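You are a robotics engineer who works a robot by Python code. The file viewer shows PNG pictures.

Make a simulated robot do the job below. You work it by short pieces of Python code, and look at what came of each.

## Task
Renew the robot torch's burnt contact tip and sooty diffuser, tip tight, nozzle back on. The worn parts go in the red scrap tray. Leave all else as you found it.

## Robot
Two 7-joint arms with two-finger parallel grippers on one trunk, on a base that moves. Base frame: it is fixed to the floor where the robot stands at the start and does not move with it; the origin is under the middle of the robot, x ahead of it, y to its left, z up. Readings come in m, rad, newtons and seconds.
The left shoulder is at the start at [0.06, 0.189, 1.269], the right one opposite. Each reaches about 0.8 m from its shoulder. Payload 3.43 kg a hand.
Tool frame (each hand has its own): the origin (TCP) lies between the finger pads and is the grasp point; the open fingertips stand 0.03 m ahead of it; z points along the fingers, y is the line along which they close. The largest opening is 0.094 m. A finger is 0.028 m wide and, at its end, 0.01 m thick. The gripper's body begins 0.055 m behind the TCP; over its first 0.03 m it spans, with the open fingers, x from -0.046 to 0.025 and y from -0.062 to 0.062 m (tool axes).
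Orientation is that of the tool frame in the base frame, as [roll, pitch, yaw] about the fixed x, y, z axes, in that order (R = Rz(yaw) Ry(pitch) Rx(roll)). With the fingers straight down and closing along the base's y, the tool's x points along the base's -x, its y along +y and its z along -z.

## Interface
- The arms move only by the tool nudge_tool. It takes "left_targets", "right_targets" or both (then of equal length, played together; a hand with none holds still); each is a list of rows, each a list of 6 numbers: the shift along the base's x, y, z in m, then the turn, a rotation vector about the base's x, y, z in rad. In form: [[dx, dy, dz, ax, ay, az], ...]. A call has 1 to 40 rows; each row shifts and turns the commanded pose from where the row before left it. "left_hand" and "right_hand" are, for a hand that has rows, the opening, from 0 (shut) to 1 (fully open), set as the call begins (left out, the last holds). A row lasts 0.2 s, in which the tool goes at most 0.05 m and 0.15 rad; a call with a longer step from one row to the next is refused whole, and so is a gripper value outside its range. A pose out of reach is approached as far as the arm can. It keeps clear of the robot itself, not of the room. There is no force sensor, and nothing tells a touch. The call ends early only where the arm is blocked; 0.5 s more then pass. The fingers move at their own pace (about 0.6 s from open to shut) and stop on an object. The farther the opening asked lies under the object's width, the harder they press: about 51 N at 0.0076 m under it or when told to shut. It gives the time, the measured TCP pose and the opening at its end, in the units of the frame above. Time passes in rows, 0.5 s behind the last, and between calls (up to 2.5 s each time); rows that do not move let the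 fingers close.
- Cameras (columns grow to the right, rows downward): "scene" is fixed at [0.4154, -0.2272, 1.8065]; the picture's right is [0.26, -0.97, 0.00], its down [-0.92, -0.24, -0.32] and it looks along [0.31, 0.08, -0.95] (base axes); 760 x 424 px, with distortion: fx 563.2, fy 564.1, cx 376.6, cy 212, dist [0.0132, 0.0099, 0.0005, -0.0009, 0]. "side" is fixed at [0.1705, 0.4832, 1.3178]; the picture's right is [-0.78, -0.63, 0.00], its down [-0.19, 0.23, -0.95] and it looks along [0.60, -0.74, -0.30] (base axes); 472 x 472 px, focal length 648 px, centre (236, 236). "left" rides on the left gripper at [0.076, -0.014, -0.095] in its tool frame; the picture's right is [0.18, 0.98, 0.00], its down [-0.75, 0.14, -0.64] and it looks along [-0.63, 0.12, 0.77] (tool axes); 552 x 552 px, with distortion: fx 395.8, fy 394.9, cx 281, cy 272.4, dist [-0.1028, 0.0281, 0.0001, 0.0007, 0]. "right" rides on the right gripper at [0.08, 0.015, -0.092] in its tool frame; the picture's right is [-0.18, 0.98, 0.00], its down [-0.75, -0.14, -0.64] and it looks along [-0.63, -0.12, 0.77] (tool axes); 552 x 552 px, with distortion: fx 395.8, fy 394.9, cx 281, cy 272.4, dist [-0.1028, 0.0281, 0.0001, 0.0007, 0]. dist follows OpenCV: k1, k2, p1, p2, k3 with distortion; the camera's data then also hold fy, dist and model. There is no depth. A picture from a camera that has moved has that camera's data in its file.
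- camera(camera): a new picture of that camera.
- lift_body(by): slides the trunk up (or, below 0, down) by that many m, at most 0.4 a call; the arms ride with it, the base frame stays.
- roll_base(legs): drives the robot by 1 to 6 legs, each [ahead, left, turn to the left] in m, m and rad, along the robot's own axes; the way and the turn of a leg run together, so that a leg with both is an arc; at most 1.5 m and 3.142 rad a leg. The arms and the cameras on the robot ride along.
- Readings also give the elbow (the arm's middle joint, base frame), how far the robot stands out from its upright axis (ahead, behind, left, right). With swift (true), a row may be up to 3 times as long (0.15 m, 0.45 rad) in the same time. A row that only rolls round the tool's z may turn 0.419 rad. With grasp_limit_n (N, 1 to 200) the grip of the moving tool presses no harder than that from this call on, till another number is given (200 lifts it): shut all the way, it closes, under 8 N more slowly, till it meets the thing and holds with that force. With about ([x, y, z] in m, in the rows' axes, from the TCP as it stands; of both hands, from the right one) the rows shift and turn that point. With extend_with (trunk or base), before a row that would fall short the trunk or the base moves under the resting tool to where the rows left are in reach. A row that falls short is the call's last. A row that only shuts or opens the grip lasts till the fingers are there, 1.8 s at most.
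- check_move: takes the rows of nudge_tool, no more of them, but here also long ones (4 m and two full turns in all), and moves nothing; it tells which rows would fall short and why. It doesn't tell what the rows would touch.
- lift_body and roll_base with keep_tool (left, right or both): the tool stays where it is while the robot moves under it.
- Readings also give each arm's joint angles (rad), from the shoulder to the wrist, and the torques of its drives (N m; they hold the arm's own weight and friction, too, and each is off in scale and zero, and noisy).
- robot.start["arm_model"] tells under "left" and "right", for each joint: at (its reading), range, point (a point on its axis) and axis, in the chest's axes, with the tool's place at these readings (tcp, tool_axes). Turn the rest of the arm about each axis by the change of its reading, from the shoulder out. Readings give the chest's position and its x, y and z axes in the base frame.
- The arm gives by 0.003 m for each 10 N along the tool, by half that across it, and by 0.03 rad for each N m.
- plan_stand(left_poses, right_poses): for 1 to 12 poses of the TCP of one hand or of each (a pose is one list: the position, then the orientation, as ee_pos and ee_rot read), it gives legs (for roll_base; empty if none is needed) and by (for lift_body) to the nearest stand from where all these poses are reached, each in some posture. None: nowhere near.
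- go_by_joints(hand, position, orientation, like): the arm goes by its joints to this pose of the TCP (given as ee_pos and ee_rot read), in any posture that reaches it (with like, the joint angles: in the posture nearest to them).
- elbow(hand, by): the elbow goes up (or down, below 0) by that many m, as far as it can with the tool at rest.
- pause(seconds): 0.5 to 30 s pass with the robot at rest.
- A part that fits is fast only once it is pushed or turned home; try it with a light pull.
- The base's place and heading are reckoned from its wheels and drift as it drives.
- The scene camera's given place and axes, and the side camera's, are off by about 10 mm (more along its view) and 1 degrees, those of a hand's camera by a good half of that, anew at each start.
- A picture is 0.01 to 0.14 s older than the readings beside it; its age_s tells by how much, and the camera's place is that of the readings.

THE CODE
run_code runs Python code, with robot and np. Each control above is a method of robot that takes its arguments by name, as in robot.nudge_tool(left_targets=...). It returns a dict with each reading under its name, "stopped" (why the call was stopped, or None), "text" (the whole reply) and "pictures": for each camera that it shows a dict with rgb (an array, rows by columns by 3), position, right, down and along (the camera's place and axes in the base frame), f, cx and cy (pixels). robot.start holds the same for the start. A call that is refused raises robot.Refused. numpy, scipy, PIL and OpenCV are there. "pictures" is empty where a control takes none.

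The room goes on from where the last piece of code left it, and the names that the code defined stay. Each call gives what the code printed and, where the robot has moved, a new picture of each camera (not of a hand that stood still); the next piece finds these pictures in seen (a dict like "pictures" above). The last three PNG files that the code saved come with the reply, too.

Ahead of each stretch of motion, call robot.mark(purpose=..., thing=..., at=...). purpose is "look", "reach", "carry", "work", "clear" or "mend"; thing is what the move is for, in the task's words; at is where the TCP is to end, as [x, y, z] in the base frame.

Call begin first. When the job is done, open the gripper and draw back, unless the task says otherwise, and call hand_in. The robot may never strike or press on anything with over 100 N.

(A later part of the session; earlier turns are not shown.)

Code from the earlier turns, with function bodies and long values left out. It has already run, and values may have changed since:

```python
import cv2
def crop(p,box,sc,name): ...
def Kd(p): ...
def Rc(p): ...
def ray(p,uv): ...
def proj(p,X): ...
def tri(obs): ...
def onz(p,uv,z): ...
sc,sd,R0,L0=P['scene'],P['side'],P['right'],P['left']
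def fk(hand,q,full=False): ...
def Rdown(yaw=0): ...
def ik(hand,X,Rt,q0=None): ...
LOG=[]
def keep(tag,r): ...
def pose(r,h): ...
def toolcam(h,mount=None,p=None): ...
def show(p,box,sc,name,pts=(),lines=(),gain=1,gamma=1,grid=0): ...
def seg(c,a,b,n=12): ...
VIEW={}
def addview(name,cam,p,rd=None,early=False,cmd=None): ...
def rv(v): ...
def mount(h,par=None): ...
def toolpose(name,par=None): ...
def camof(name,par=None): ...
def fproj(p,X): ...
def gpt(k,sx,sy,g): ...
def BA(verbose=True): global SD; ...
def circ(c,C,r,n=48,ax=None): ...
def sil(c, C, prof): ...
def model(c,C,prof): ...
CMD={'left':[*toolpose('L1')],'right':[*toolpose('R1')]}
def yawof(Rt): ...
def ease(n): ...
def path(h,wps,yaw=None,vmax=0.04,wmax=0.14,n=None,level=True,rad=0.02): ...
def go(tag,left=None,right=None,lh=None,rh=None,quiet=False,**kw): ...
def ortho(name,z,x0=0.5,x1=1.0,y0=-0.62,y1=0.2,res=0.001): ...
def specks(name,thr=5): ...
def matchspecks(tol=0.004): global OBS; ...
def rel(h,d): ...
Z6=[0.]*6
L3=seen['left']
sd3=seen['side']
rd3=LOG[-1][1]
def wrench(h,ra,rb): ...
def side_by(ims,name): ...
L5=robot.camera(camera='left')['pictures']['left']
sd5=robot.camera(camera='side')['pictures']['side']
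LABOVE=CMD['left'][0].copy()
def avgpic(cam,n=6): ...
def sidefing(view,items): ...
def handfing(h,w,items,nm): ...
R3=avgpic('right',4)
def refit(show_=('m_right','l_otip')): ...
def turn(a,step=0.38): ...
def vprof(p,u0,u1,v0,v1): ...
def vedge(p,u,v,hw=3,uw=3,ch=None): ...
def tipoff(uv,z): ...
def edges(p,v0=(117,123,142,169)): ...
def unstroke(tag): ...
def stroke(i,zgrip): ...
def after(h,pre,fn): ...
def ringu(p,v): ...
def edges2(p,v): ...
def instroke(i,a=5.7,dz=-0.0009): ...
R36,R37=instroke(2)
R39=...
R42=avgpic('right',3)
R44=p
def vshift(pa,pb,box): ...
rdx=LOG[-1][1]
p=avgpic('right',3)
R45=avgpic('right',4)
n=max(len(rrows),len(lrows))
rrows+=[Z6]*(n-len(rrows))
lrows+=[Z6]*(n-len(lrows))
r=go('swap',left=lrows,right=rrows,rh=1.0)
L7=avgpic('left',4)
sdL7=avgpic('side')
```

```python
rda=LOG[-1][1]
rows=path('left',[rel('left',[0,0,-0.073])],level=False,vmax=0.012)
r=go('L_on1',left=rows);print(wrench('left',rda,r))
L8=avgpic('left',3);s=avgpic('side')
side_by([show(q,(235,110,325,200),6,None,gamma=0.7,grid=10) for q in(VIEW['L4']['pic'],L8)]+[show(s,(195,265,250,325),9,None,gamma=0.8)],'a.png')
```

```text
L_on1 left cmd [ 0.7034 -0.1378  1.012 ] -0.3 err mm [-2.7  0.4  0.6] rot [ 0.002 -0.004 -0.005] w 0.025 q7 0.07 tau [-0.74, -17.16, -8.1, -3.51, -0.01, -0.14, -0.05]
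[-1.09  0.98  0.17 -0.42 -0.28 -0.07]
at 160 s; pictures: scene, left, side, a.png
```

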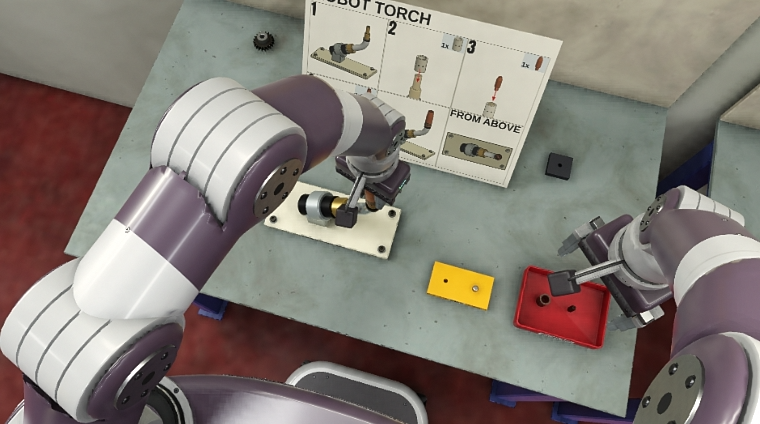

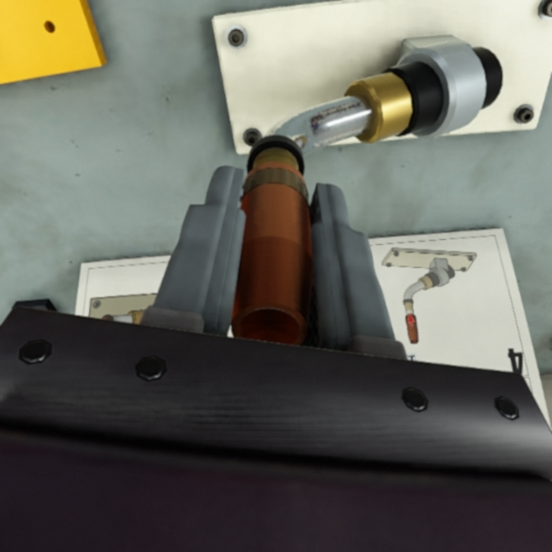

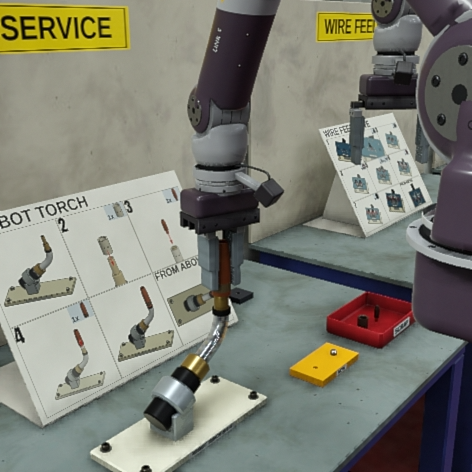

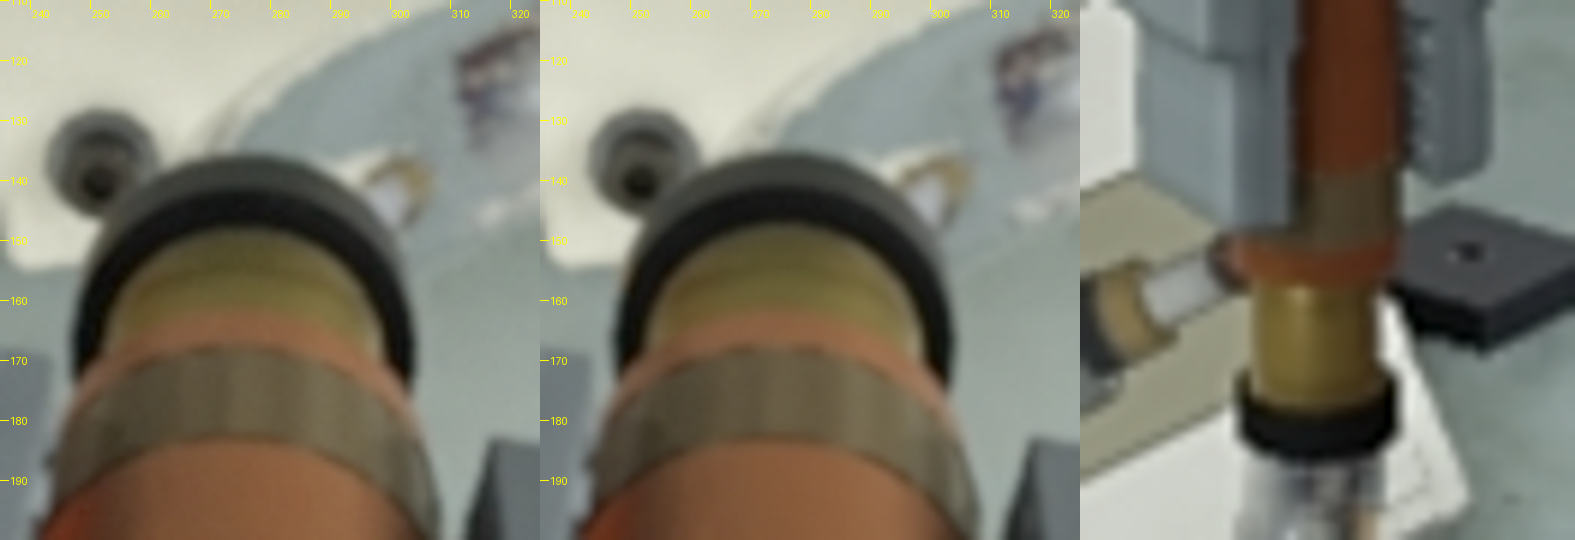

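```python
robot.mark(purpose='work',thing='nozzle',at=[0.7005,-0.1363,0.992])
rows=[[0,0,-0.003,0,0,-0.04]]+[[0,0,-0.004,0,0,-0.08]]*4+[[0,0,-0.003,0,0,-0.09],[0,0,-0.003,0,0,-0.09],[0,0,-0.002,0,0,-0.09],[0,0,0,0,0,-0.07]]
r=go('L_on2',left=rows);print(wrench('left',rda,r))
L9=avgpic('left',3);s=avgpic('side')
side_by([show(q,(235,135,325,215),7,None,gamma=0.7,grid=10) for q in(L3,L9)],'a.png')
side_by([show(q,(190,240,255,330),8,None) for q in(sd3,s)],'b.png')
print('ring',vshift(L3,L9,(262,150,290,158)),'band',vshift(L3,L9,(260,178,292,190)))
```

```text
L_on2 left cmd [ 0.7034 -0.1378  0.985 ] -1.0 err mm [-2.4  1.1  7.4] rot [ 0.001 -0.001  0.007] w 0.025 q7 -0.628 tau [-1.01, -11.26, -5.03, -2.52, -0.12, -1.36, -0.19]
[  2.43  -0.71 -16.76  -0.55  -0.68  -0.2 ]
ring [ 0.004 -0.25  -0.156] band [ 0.012 -0.188  0.   ]
at 162 s; pictures: scene, left, side, a.png, b.png
```

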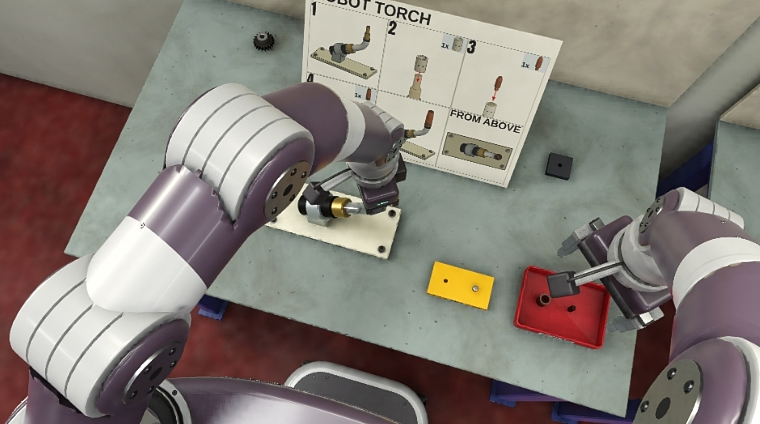

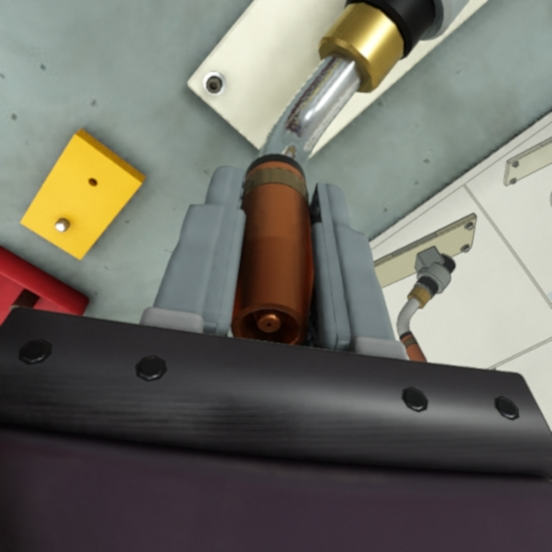

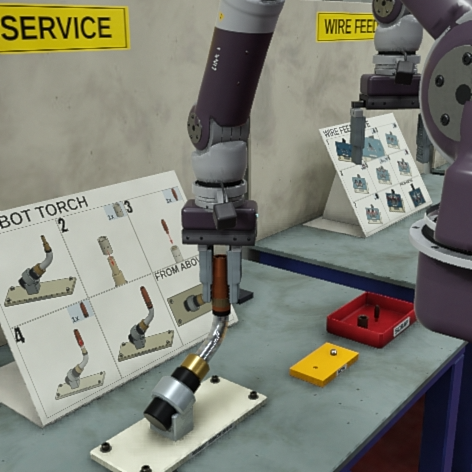

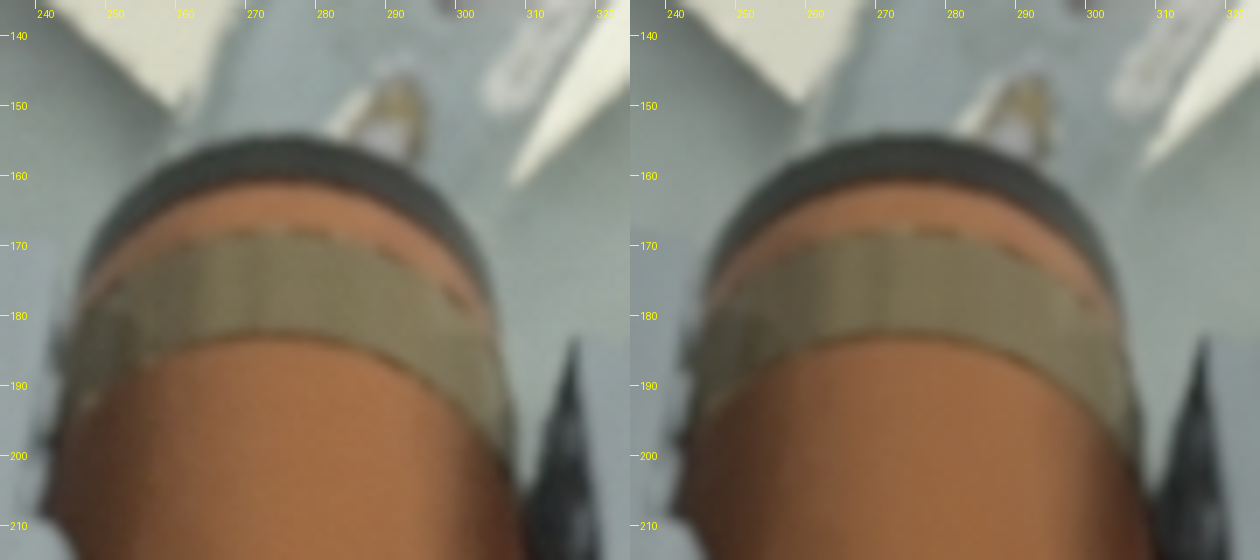

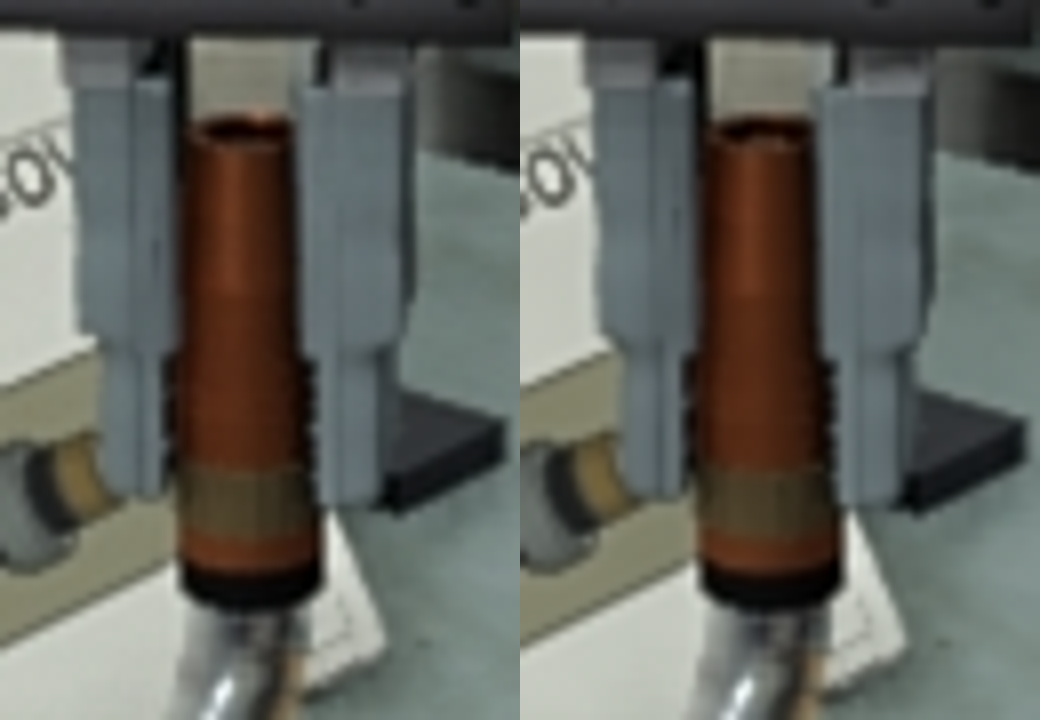

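```python
r=go('L_try',left=[[0,0,0.004,0,0,0],[0,0,0.003,0,0,0],[0,0,0.0015,0,0,0]]);print(wrench('left',rd3,r))
L10=avgpic('left',3)
print('ring',vshift(L3,L10,(262,150,290,158)),'band',vshift(L3,L10,(260,178,292,190)))
```

```text
L_try left cmd [ 0.7034 -0.1378  0.9935] -1.0 err mm [-2.3  1.1 -1. ] rot [-0.003  0.002  0.001] w 0.025 q7 -0.637 tau [0.04, -22.34, -10.4, -4.03, -0.26, -0.25, -0.07]
[-0.26  2.66  9.76  0.28 -0.68  0.  ]
ring [ 0.004 -0.188 -0.094] band [ 0.011 -0.25   0.   ]
at 163 s; pictures: scene, side
```

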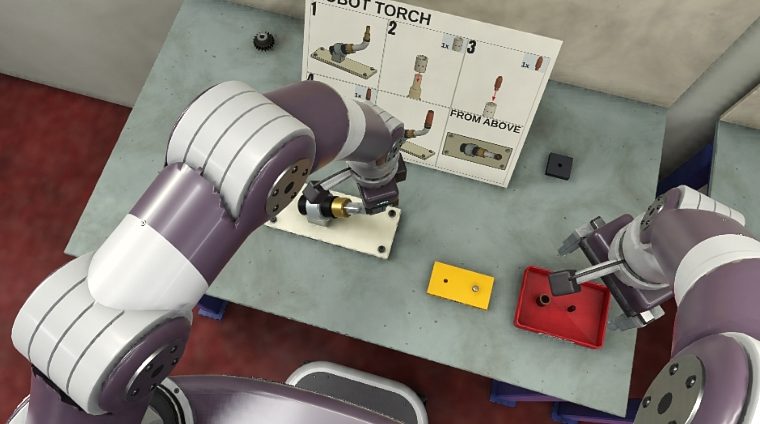

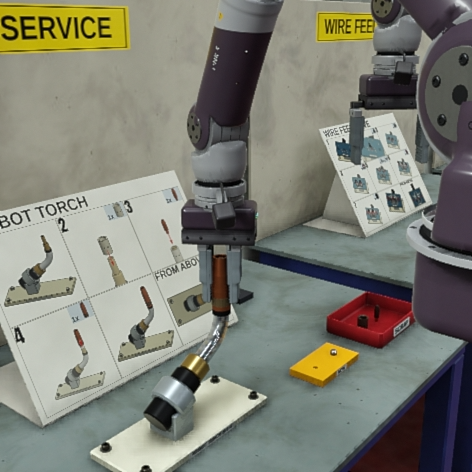

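```python
robot.mark(purpose='clear',thing='nozzle',at=[0.62,0.04,1.14])
go('L_rel',left=[Z6],lh=1.0)
r=go('L_away',left=path('left',[rel('left',[0,0,0.11]),[0.62,0.04,1.14]],yaw=-0.4,level=False,rad=0.03,vmax=0.04))
sF=avgpic('side');cF=avgpic('scene',3)
side_by([show(q,(195,245,250,330),10,None) for q in(sd,sF)],'a.png')
side_by([show(q,(250,140,630,360),2,None) for q in(sc,cF)],'b.png')
print('nozzle top shift px',vshift(sd,sF,(208,250,234,262)),'band',vshift(sd,sF,(214,294,228,314)))
```

```text
L_rel left cmd [ 0.7034 -0.1378  0.9935] -1.0 err mm [-3.5 -0.5  1.7] rot [-0.004  0.001  0.001] w 0.0938 q7 -0.637 tau [-0.72, -16.56, -7.86, -2.91, 0.0, -0.01, -0.05]
L_away left cmd [0.62 0.04 1.14] -0.4 err mm [-3.2  1.1  1.9] rot [-0.003 -0.006  0.001] w 0.0938 q7 -0.492 tau [-0.9, -9.58, -6.78, -3.41, -0.1, 0.01, 0.01]
nozzle top shift px [ 0.011 -0.25  -0.156] band [ 0.009 -0.062  0.062]
at 167 s; pictures: scene, left, side, a.png, b.png
```

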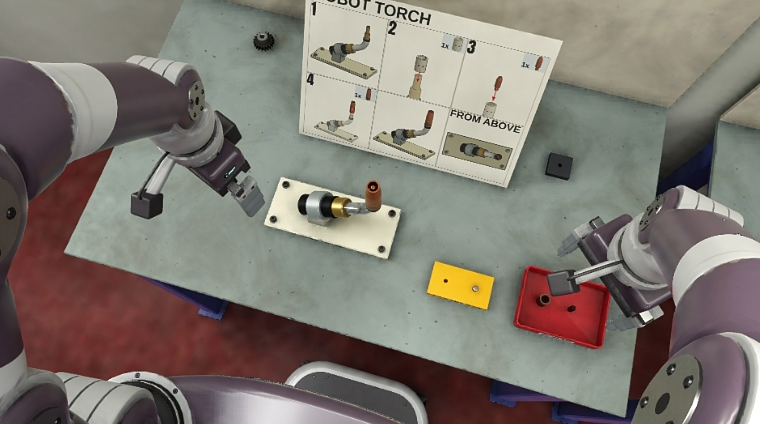

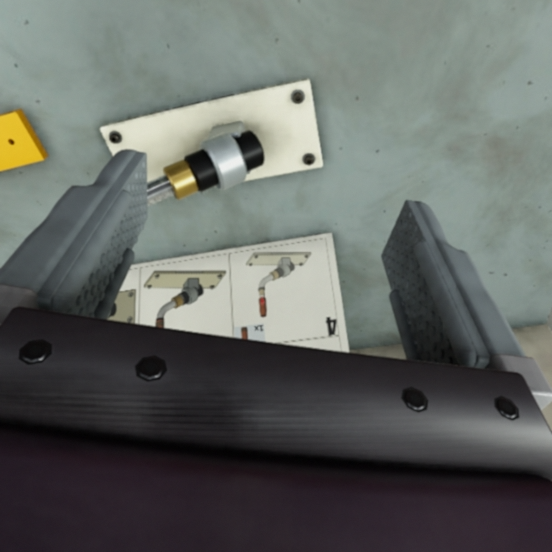

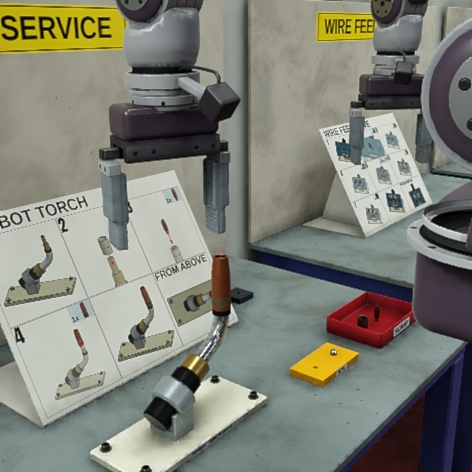

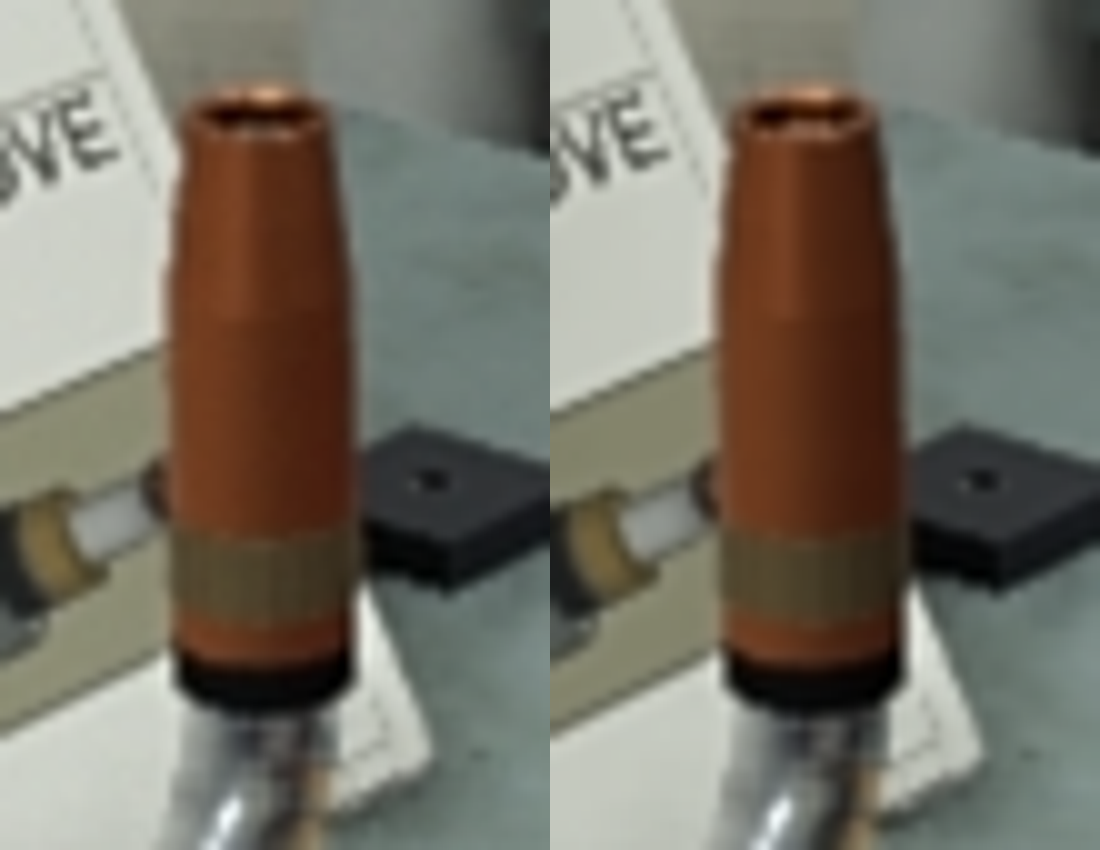

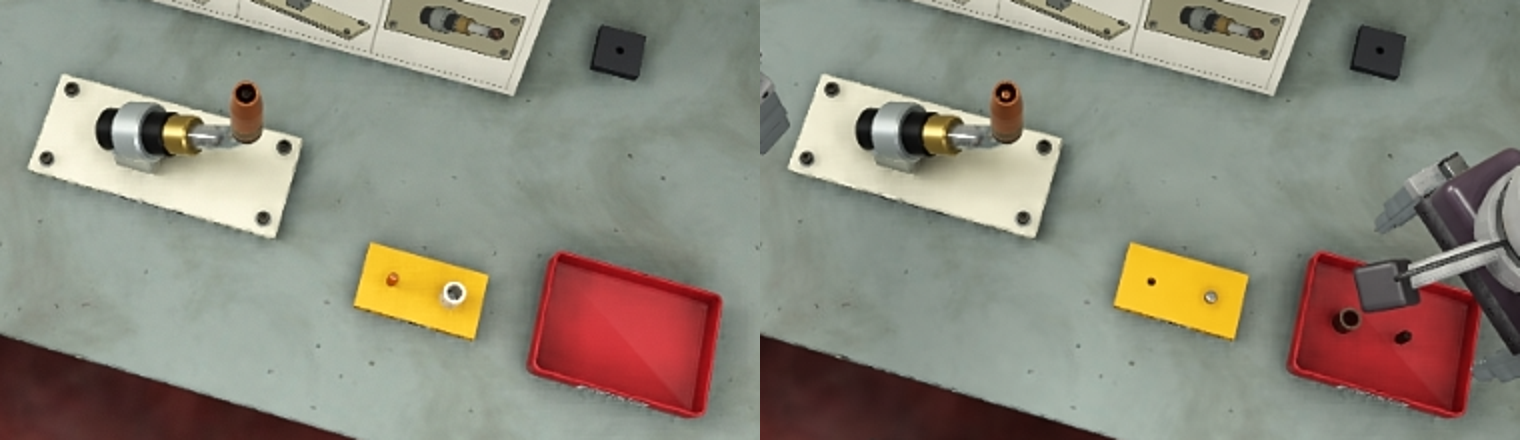

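Request:
hand_in()

```text
Handed in.
```

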